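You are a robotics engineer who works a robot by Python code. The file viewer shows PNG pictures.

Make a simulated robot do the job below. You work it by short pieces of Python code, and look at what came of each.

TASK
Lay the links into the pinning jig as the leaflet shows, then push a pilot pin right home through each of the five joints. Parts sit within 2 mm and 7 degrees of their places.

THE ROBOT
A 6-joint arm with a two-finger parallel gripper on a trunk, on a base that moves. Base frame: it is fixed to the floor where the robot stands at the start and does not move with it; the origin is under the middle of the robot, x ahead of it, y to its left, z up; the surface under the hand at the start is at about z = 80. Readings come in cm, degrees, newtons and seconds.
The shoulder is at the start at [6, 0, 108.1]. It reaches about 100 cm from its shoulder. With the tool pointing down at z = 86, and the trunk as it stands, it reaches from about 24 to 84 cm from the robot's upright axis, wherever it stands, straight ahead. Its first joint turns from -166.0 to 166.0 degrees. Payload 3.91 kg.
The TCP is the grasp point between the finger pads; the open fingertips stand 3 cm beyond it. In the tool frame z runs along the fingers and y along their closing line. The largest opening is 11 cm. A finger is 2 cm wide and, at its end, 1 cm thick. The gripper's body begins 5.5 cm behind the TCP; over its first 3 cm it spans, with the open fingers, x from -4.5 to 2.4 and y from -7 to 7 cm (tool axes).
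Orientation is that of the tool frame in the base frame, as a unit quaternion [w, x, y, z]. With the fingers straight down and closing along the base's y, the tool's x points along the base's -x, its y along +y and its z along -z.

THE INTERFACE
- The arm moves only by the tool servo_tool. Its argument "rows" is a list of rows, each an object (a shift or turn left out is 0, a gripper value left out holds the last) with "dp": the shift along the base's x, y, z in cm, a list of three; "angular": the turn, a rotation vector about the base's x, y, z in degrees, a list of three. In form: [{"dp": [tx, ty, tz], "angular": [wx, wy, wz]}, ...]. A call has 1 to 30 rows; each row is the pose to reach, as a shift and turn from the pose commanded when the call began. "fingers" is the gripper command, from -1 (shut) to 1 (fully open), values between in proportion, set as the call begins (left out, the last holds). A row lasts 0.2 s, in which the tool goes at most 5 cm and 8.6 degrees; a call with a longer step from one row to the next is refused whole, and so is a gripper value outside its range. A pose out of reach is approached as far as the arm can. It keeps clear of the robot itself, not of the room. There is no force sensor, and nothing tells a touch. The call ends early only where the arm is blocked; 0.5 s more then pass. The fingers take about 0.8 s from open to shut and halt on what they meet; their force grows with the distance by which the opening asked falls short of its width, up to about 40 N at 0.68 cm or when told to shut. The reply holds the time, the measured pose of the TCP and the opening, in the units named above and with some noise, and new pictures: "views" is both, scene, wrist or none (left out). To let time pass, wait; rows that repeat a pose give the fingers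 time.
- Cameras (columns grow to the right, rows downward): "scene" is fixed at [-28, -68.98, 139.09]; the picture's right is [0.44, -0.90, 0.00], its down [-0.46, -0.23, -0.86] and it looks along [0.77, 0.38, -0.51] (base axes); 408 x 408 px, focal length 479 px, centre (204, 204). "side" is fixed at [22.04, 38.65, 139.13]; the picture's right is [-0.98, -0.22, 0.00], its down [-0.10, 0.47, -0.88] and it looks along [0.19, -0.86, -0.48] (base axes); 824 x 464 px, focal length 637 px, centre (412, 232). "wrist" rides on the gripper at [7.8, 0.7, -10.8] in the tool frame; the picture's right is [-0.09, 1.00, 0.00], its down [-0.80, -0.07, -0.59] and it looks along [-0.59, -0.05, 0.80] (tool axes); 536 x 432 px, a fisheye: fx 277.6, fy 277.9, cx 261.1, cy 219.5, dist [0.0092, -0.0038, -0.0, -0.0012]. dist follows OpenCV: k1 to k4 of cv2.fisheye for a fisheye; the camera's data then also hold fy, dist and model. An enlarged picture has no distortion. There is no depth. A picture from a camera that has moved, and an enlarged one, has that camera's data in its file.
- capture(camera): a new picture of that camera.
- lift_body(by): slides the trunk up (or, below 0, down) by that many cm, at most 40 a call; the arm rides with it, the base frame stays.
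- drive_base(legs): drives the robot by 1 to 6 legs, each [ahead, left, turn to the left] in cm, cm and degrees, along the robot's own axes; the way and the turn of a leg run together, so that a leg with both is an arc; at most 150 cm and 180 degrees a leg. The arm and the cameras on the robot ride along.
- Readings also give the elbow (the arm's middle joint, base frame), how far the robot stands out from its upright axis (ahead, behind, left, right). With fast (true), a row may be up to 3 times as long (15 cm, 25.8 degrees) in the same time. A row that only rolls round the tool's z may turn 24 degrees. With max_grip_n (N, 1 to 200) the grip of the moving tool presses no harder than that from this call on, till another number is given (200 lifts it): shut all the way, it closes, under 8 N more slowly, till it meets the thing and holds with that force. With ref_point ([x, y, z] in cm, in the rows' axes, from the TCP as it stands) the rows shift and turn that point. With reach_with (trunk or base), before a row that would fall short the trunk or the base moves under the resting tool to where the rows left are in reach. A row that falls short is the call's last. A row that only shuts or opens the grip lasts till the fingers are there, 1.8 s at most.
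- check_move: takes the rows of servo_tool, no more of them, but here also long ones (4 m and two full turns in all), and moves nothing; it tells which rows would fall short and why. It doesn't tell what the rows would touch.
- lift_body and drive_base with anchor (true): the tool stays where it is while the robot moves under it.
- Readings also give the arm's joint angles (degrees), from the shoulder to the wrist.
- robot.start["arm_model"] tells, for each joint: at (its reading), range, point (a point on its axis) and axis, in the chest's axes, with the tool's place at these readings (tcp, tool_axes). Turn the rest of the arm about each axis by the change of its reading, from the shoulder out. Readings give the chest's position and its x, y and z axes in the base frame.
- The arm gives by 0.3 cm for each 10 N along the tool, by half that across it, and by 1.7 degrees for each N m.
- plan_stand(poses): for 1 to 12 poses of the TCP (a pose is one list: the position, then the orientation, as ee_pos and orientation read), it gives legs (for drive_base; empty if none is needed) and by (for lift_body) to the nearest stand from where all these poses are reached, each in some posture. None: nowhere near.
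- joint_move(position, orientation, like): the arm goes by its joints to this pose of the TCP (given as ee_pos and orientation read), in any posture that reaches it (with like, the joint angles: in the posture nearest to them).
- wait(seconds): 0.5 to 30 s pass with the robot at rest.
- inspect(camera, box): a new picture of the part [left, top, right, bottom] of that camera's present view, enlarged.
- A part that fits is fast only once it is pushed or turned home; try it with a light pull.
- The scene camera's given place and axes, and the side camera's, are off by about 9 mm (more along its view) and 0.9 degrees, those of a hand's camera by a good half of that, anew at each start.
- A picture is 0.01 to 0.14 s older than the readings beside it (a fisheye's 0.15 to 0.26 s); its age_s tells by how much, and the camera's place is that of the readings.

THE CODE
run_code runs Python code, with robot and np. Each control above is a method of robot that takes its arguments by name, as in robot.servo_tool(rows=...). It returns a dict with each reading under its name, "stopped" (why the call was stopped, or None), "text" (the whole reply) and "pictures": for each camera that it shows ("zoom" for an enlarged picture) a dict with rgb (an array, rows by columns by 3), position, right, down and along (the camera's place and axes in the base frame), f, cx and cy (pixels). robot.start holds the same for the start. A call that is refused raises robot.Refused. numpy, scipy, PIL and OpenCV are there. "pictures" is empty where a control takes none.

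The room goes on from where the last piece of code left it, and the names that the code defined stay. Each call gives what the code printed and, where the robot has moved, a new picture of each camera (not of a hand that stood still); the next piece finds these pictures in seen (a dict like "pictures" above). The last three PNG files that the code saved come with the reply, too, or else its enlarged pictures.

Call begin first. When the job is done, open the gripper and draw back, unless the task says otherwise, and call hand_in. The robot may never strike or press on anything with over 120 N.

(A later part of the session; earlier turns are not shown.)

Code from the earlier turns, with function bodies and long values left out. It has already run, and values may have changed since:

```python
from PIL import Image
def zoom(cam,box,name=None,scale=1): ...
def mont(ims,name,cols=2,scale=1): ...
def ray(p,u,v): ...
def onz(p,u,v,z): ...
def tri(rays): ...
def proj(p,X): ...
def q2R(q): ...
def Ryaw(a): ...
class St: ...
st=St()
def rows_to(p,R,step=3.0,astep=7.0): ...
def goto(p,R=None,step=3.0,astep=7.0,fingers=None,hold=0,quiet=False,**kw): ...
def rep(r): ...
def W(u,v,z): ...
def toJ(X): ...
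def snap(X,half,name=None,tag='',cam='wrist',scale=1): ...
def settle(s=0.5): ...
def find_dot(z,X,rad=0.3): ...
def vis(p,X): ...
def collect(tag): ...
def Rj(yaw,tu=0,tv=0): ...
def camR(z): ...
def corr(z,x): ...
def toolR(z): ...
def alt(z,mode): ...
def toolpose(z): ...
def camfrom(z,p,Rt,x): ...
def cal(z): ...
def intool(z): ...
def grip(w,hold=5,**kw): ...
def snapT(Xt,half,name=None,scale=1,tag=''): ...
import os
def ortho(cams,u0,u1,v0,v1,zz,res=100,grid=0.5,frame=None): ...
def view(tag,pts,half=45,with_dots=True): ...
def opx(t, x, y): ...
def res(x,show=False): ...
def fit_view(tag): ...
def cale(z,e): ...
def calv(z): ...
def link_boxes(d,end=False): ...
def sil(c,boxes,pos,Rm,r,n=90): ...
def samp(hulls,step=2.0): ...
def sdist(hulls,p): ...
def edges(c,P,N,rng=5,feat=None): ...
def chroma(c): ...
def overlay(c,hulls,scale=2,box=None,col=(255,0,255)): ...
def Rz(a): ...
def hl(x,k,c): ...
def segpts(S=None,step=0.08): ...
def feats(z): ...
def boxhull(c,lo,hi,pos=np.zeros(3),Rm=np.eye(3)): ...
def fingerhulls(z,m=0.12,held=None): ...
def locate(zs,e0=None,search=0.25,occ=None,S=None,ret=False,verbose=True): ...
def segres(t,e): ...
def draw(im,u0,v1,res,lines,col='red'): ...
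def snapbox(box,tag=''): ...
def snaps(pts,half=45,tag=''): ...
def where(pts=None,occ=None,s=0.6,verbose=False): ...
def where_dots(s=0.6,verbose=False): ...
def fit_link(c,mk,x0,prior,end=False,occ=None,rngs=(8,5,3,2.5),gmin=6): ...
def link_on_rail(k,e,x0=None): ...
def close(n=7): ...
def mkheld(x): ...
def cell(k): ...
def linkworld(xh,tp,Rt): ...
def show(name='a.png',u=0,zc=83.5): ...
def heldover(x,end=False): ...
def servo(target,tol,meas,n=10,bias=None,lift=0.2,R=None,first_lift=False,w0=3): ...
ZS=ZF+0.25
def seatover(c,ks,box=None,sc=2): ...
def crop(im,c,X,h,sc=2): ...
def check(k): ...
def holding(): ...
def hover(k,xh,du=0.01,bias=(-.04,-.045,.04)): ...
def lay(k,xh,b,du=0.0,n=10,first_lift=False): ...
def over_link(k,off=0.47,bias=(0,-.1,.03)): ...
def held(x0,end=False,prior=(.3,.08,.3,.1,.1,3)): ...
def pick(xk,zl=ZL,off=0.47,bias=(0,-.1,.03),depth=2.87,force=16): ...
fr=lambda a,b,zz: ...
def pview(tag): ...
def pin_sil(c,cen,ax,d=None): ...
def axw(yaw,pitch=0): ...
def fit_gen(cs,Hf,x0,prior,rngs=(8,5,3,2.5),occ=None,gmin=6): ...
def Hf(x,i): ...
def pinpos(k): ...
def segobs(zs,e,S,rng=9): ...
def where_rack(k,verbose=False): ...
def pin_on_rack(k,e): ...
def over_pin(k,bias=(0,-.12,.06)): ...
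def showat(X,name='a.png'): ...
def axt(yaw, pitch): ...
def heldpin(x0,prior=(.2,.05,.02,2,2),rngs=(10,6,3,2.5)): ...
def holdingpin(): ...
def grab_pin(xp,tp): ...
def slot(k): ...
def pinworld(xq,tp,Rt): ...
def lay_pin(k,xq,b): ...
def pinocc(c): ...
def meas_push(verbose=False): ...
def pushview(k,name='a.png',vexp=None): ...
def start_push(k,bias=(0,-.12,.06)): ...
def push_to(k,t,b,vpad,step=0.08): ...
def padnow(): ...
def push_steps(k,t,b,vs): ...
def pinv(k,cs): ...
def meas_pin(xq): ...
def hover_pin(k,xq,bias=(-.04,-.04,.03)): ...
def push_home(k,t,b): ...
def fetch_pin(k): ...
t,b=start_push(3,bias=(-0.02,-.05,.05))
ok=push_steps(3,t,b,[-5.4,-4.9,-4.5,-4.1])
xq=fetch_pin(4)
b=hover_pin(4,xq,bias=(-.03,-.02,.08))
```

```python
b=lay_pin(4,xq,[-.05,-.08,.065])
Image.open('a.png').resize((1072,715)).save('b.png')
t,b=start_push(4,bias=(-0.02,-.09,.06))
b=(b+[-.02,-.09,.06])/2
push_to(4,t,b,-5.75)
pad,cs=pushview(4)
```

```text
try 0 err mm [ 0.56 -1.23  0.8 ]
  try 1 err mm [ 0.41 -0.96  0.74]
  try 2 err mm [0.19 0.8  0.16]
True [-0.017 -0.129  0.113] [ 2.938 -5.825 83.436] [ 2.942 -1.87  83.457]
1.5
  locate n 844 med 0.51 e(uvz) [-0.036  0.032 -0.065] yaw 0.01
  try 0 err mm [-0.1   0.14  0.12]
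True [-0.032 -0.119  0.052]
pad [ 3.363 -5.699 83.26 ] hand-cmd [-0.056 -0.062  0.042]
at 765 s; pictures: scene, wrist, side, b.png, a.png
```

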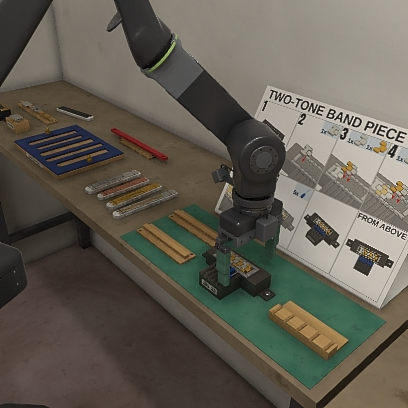

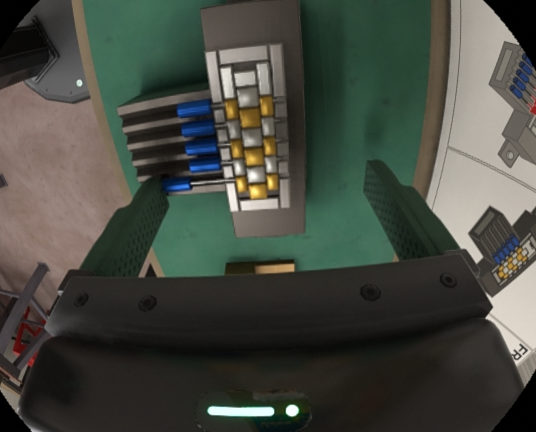

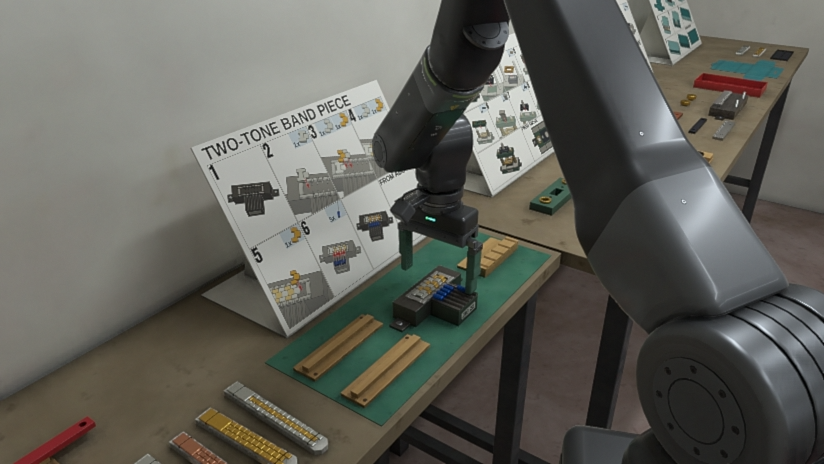

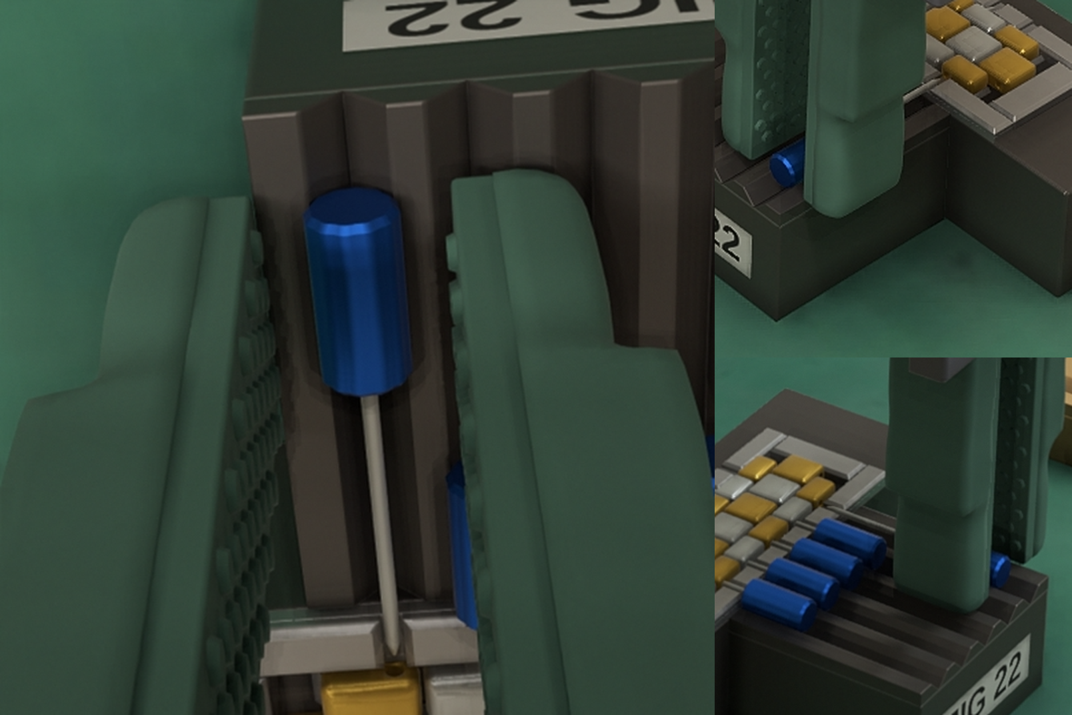

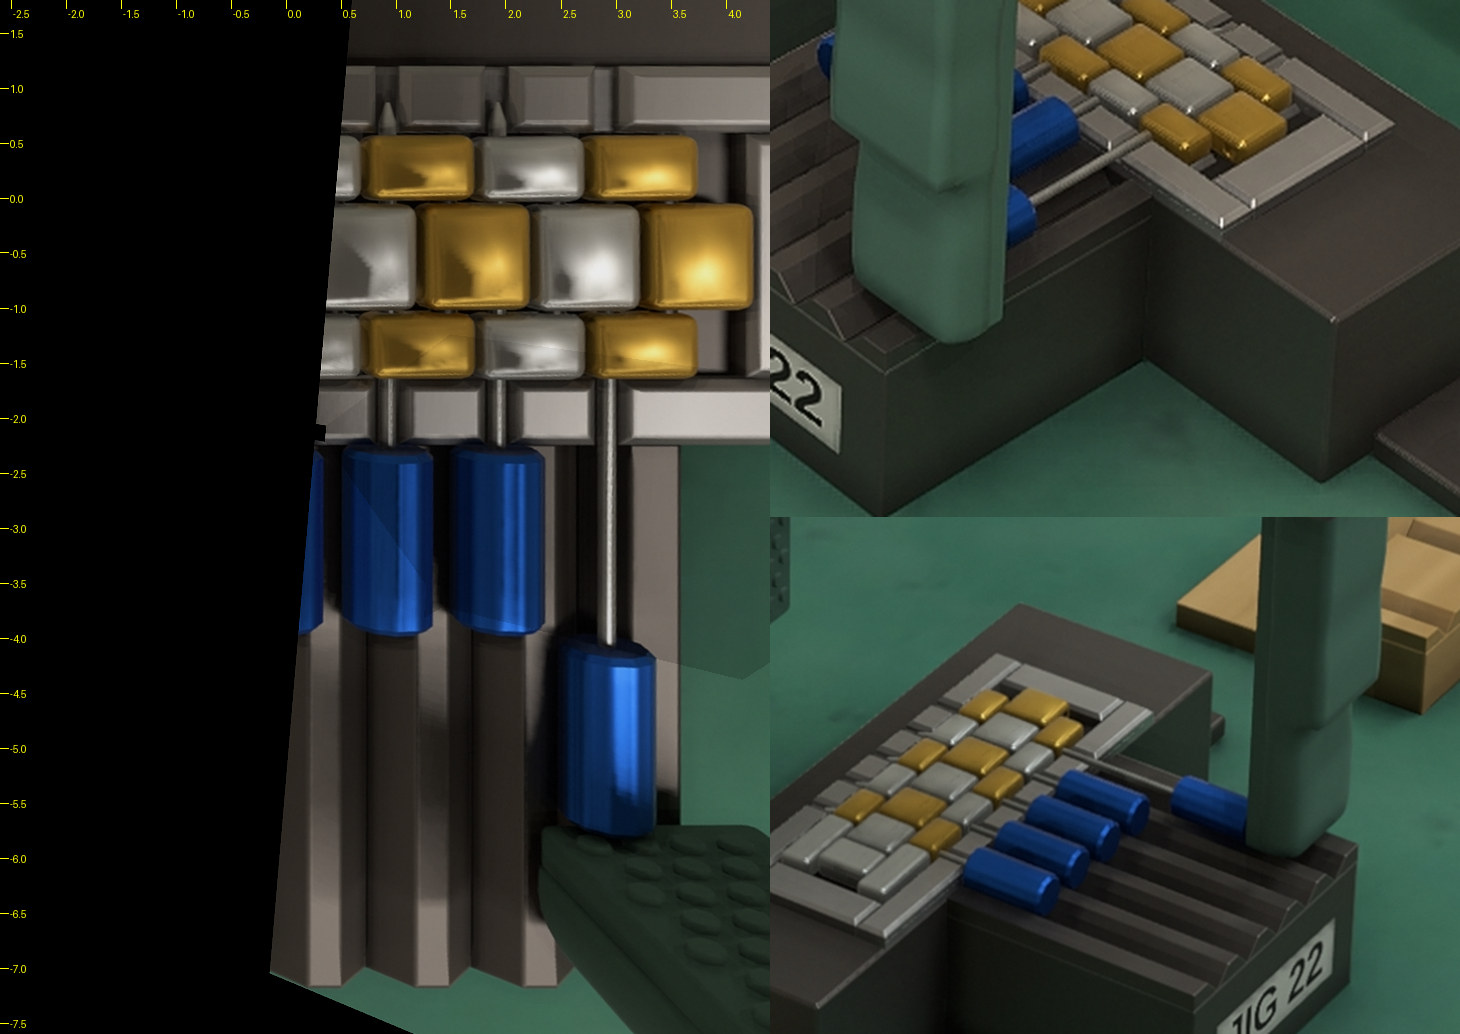

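```python
ok=push_steps(4,t,b,[-5.4,-4.9,-4.5,-4.1])
if ok:
    pad,cs=push_home(4,t,b)
    goto(st.p+[0,0,1.5],step=0.4,quiet=True);goto(np.r_[st.p[:2],90],quiet=True)
    goto(W(0.2,4.6,89.5),Rj(0),quiet=True);settle()
    zs=snaps([W(-3.5,0,83.3),W(-1,0,83.3),W(2,0,83.3),W(5,0,83.3),W(-1,-3.2,83.2),W(2.5,-3.2,83.2)]);e=locate(zs,occ=pinocc);cs=[cale(z,e) for z in zs]
    print('camera',toJ(cs[0]['position']))
    im=ortho(cs,-4,5.4,-4.5,1.6,ZS,160,0.5);im.save('b.png')
    print([round(pinv(k,[cs[4 if k<2 else 5]]),3) for k in range(5)])
else: pushview(4)
```

```text
aim -5.4 pad [ 3.376 -5.405 83.3  ] lag mm 0.05
aim -4.9 pad [ 3.358 -4.898 83.272] lag mm -0.02
aim -4.5 pad [ 3.363 -4.478 83.302] lag mm -0.22
aim -4.1 pad [ 3.329 -4.054 83.282] lag mm -0.46
home: pad [ 3.387 -3.872 83.337]
pad [ 3.385 -4.306 83.338] hand-cmd [-0.032 -0.099  0.112]
handle front -2.300029849688291
  locate n 875 med 0.47 e(uvz) [ 0.048 -0.046  0.009] yaw 0.07
camera [-0.473 -2.686 99.554]
[np.float64(-2.304), np.float64(-2.285), np.float64(-2.291), np.float64(-2.286), np.float64(-2.285)]
at 783 s; pictures: scene, wrist, side, a.png, b.png
```

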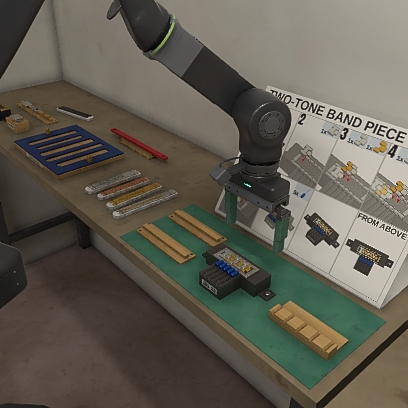

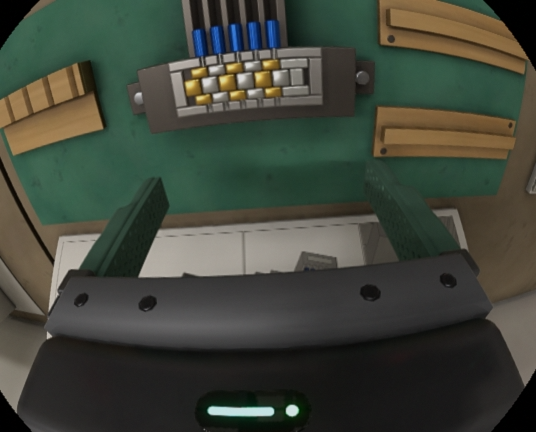

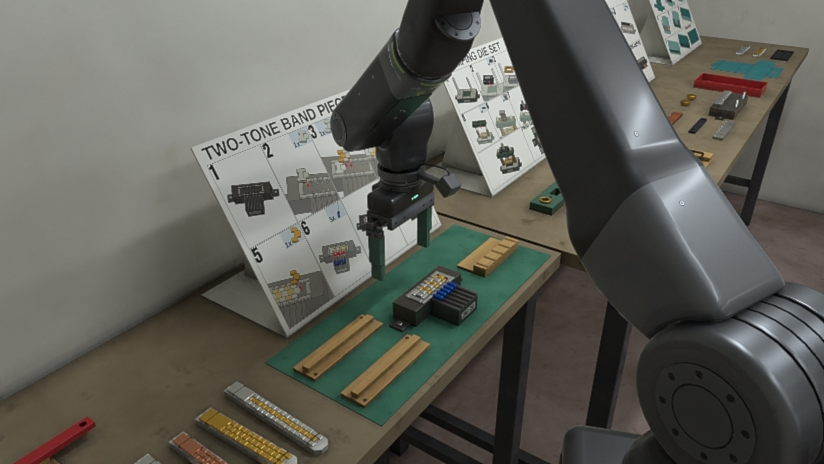

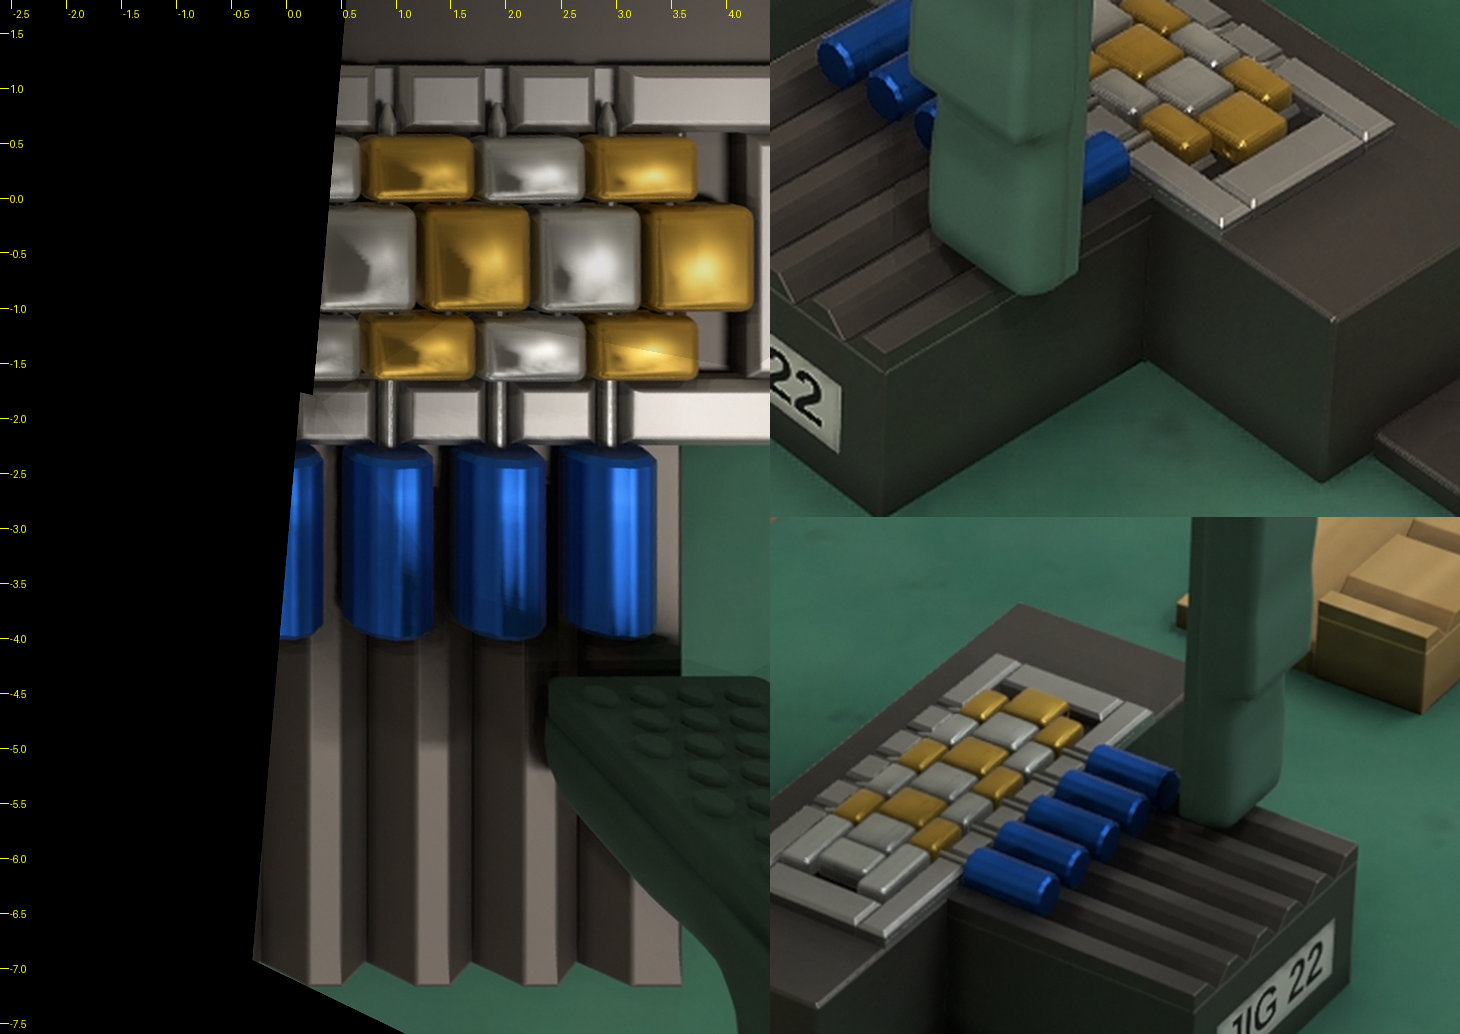

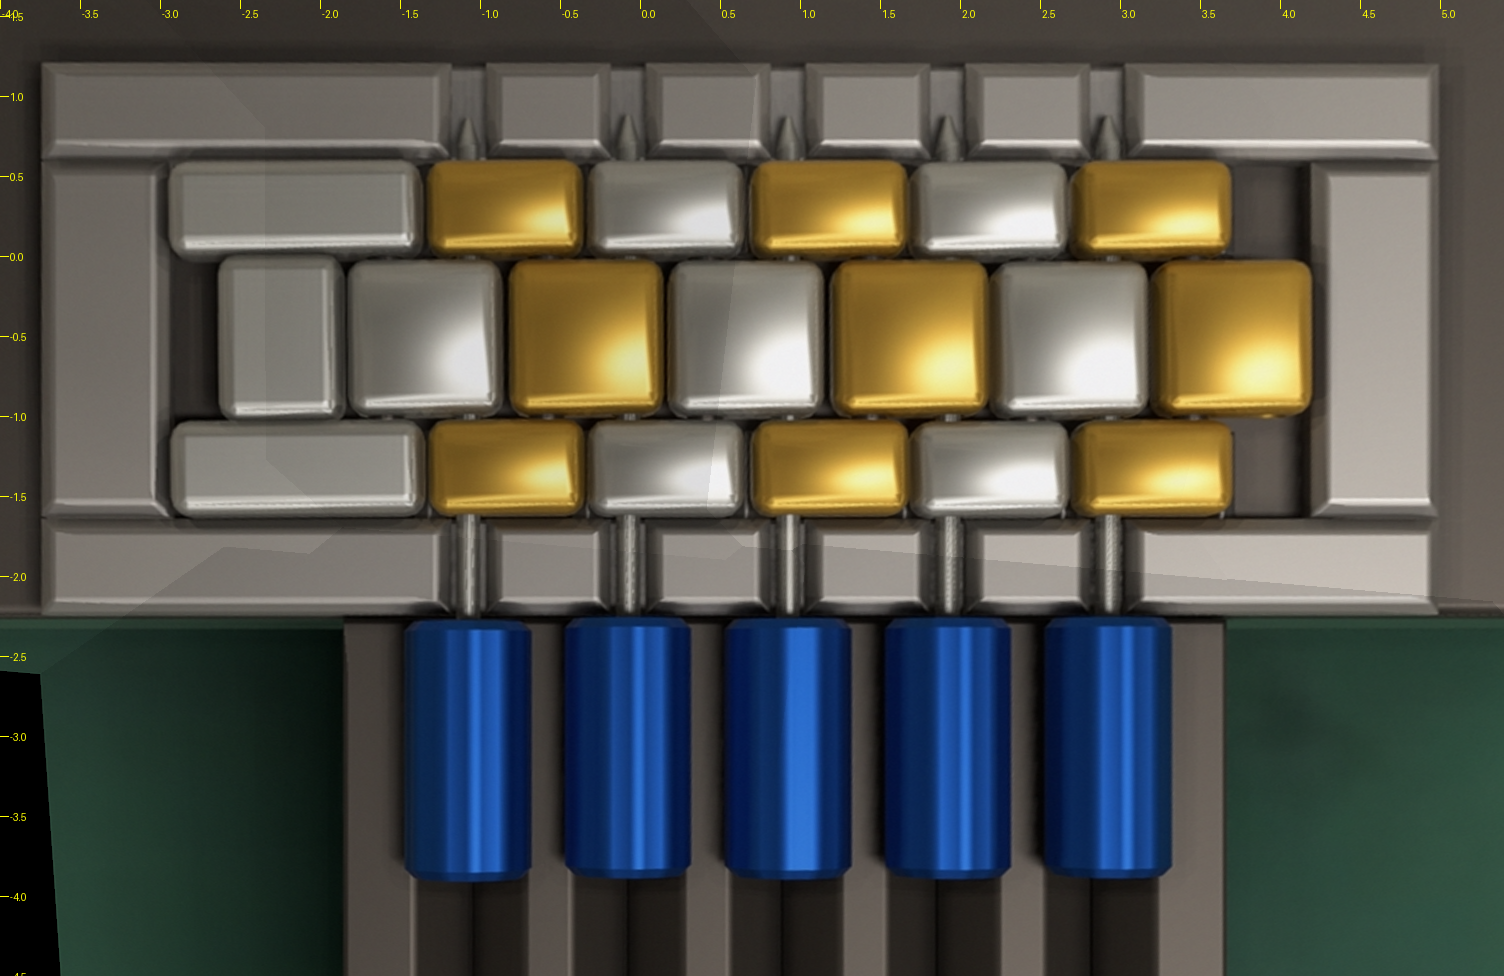

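```python
goto(W(0,-2,95),step=2,quiet=True)
goto(W(-12,-6,110),step=3,fingers=1);settle(2)
print(st.last['text'])
a=zoom('scene',[190,225,290,325]);c=zoom('scene',[335,215,403,283])
mont([a['rgb'],c['rgb']],'a.png',2,1.8)
```

```text
t 786.9 cmd [ 36.972 -29.816 110.   ] err [-0.062  0.236  0.16 ] rot err [ 0.09  -0.135  0.115] w 10.97
clock: 788.9
ee_pos: [36.91, -29.59, 110.16]
orientation: [0.001, 0.194, 0.981, 0.001]
width: 10.97
joint angles: [34.9, 21.7, 0.0, 92.4, 0.0, 65.7, -12.6]
elbow: [15.0, -6.51, 149.64]
trunk travel left (down, up): [-49.6, 4.4]
robot x, y, heading: [0.37, 0.13, 0.1]
stands out: [46.1, 28.0, 28.0, 36.4]
chest position: [0.12, -0.05, 108.12]
chest axes: [[1.0, 0.0, -0.0005], [0.0, 1.0, 0.0008], [0.0005, -0.0008, 1.0]]
at 789 s; pictures: scene, wrist, side, a.png
```

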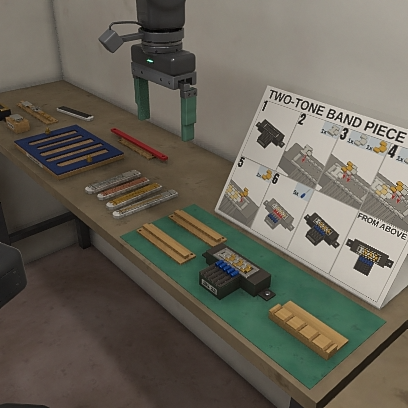

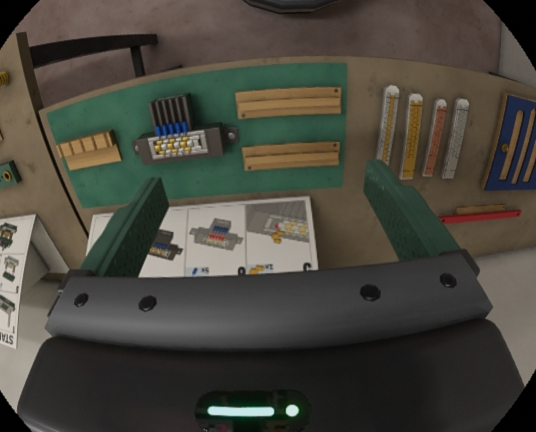

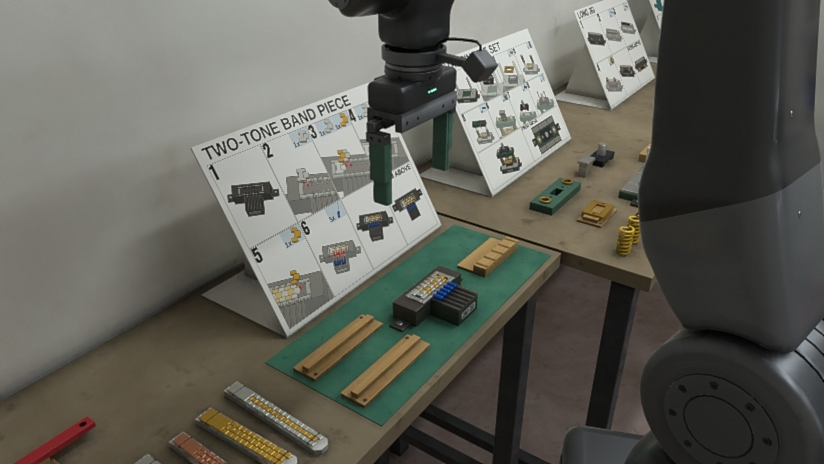

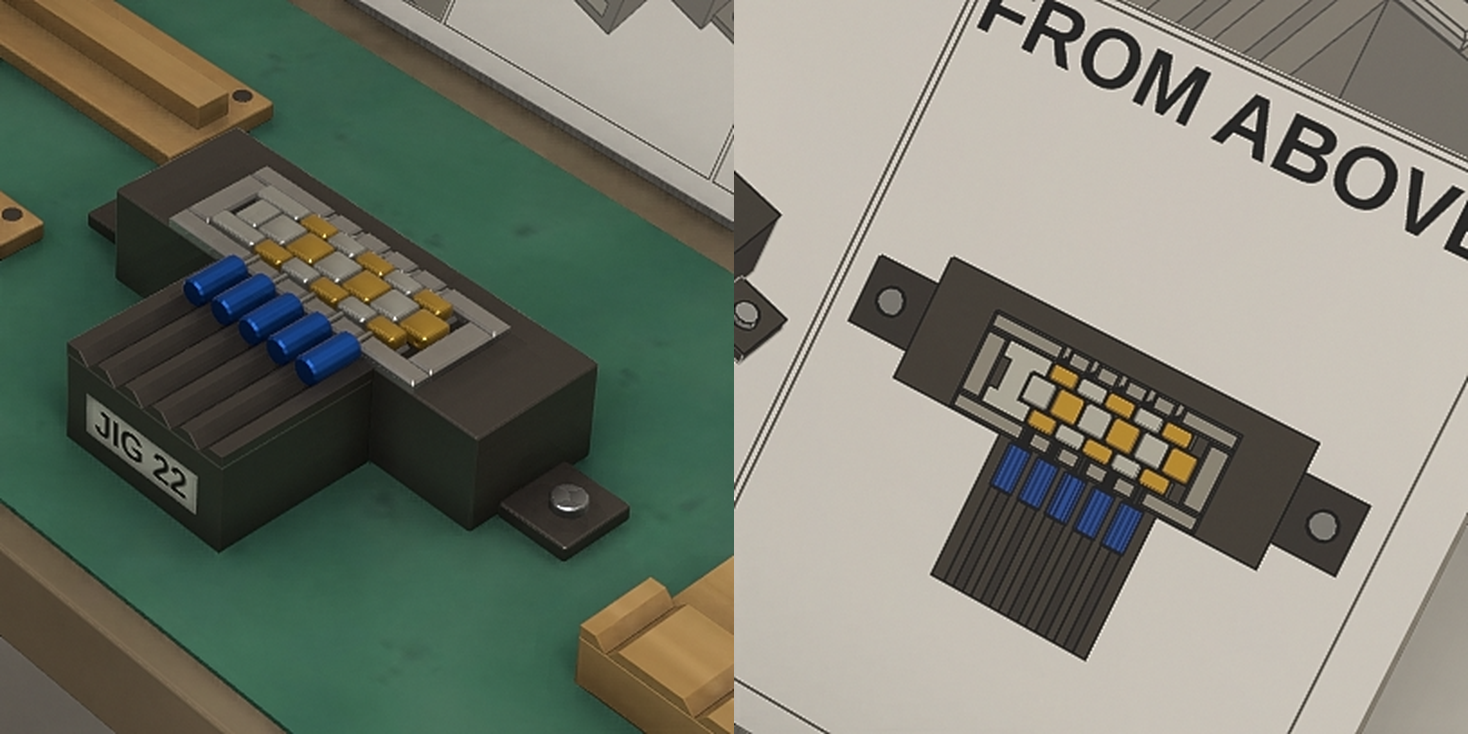

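```python
from PIL import Image
for cam in ["wrist","side","scene"]:
    r = robot.capture(camera=cam)
    Image.fromarray(np.asarray(r["pictures"][cam]["rgb"]).astype("uint8")).save(f"final_{cam}.png")
print(r["text"][:800])
```

```text
taken
at 789 s; pictures: final_wrist.png, final_side.png, final_scene.png
```

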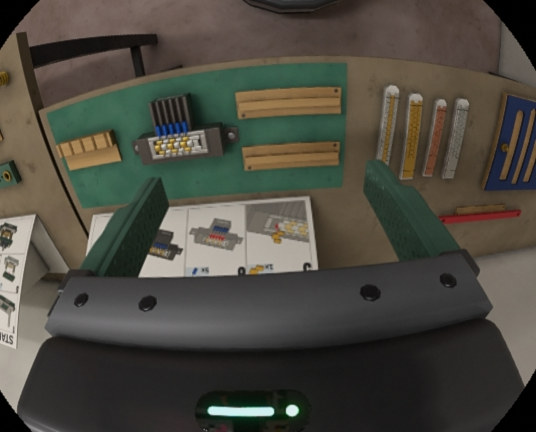

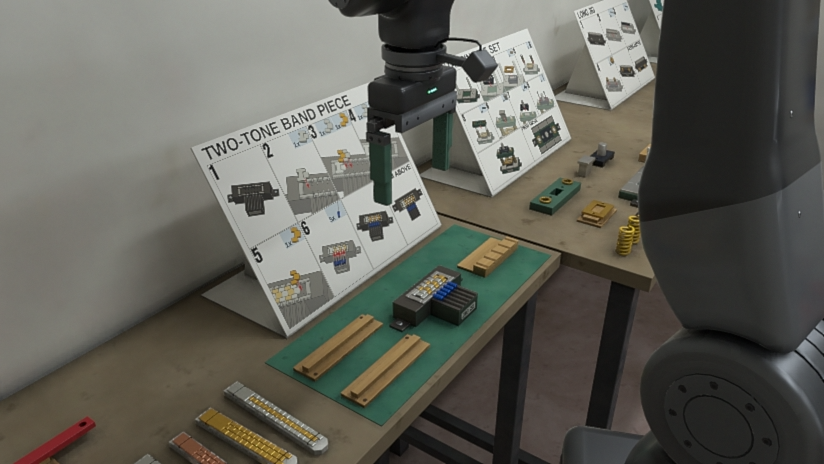

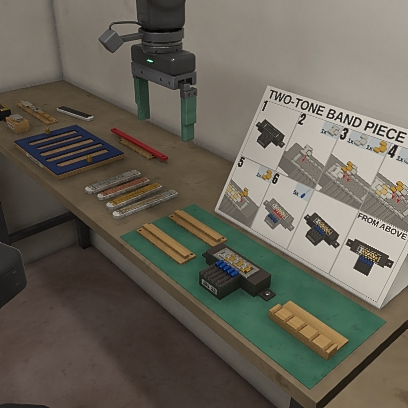

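Request:
hand_in()

```text
Handed in.
```

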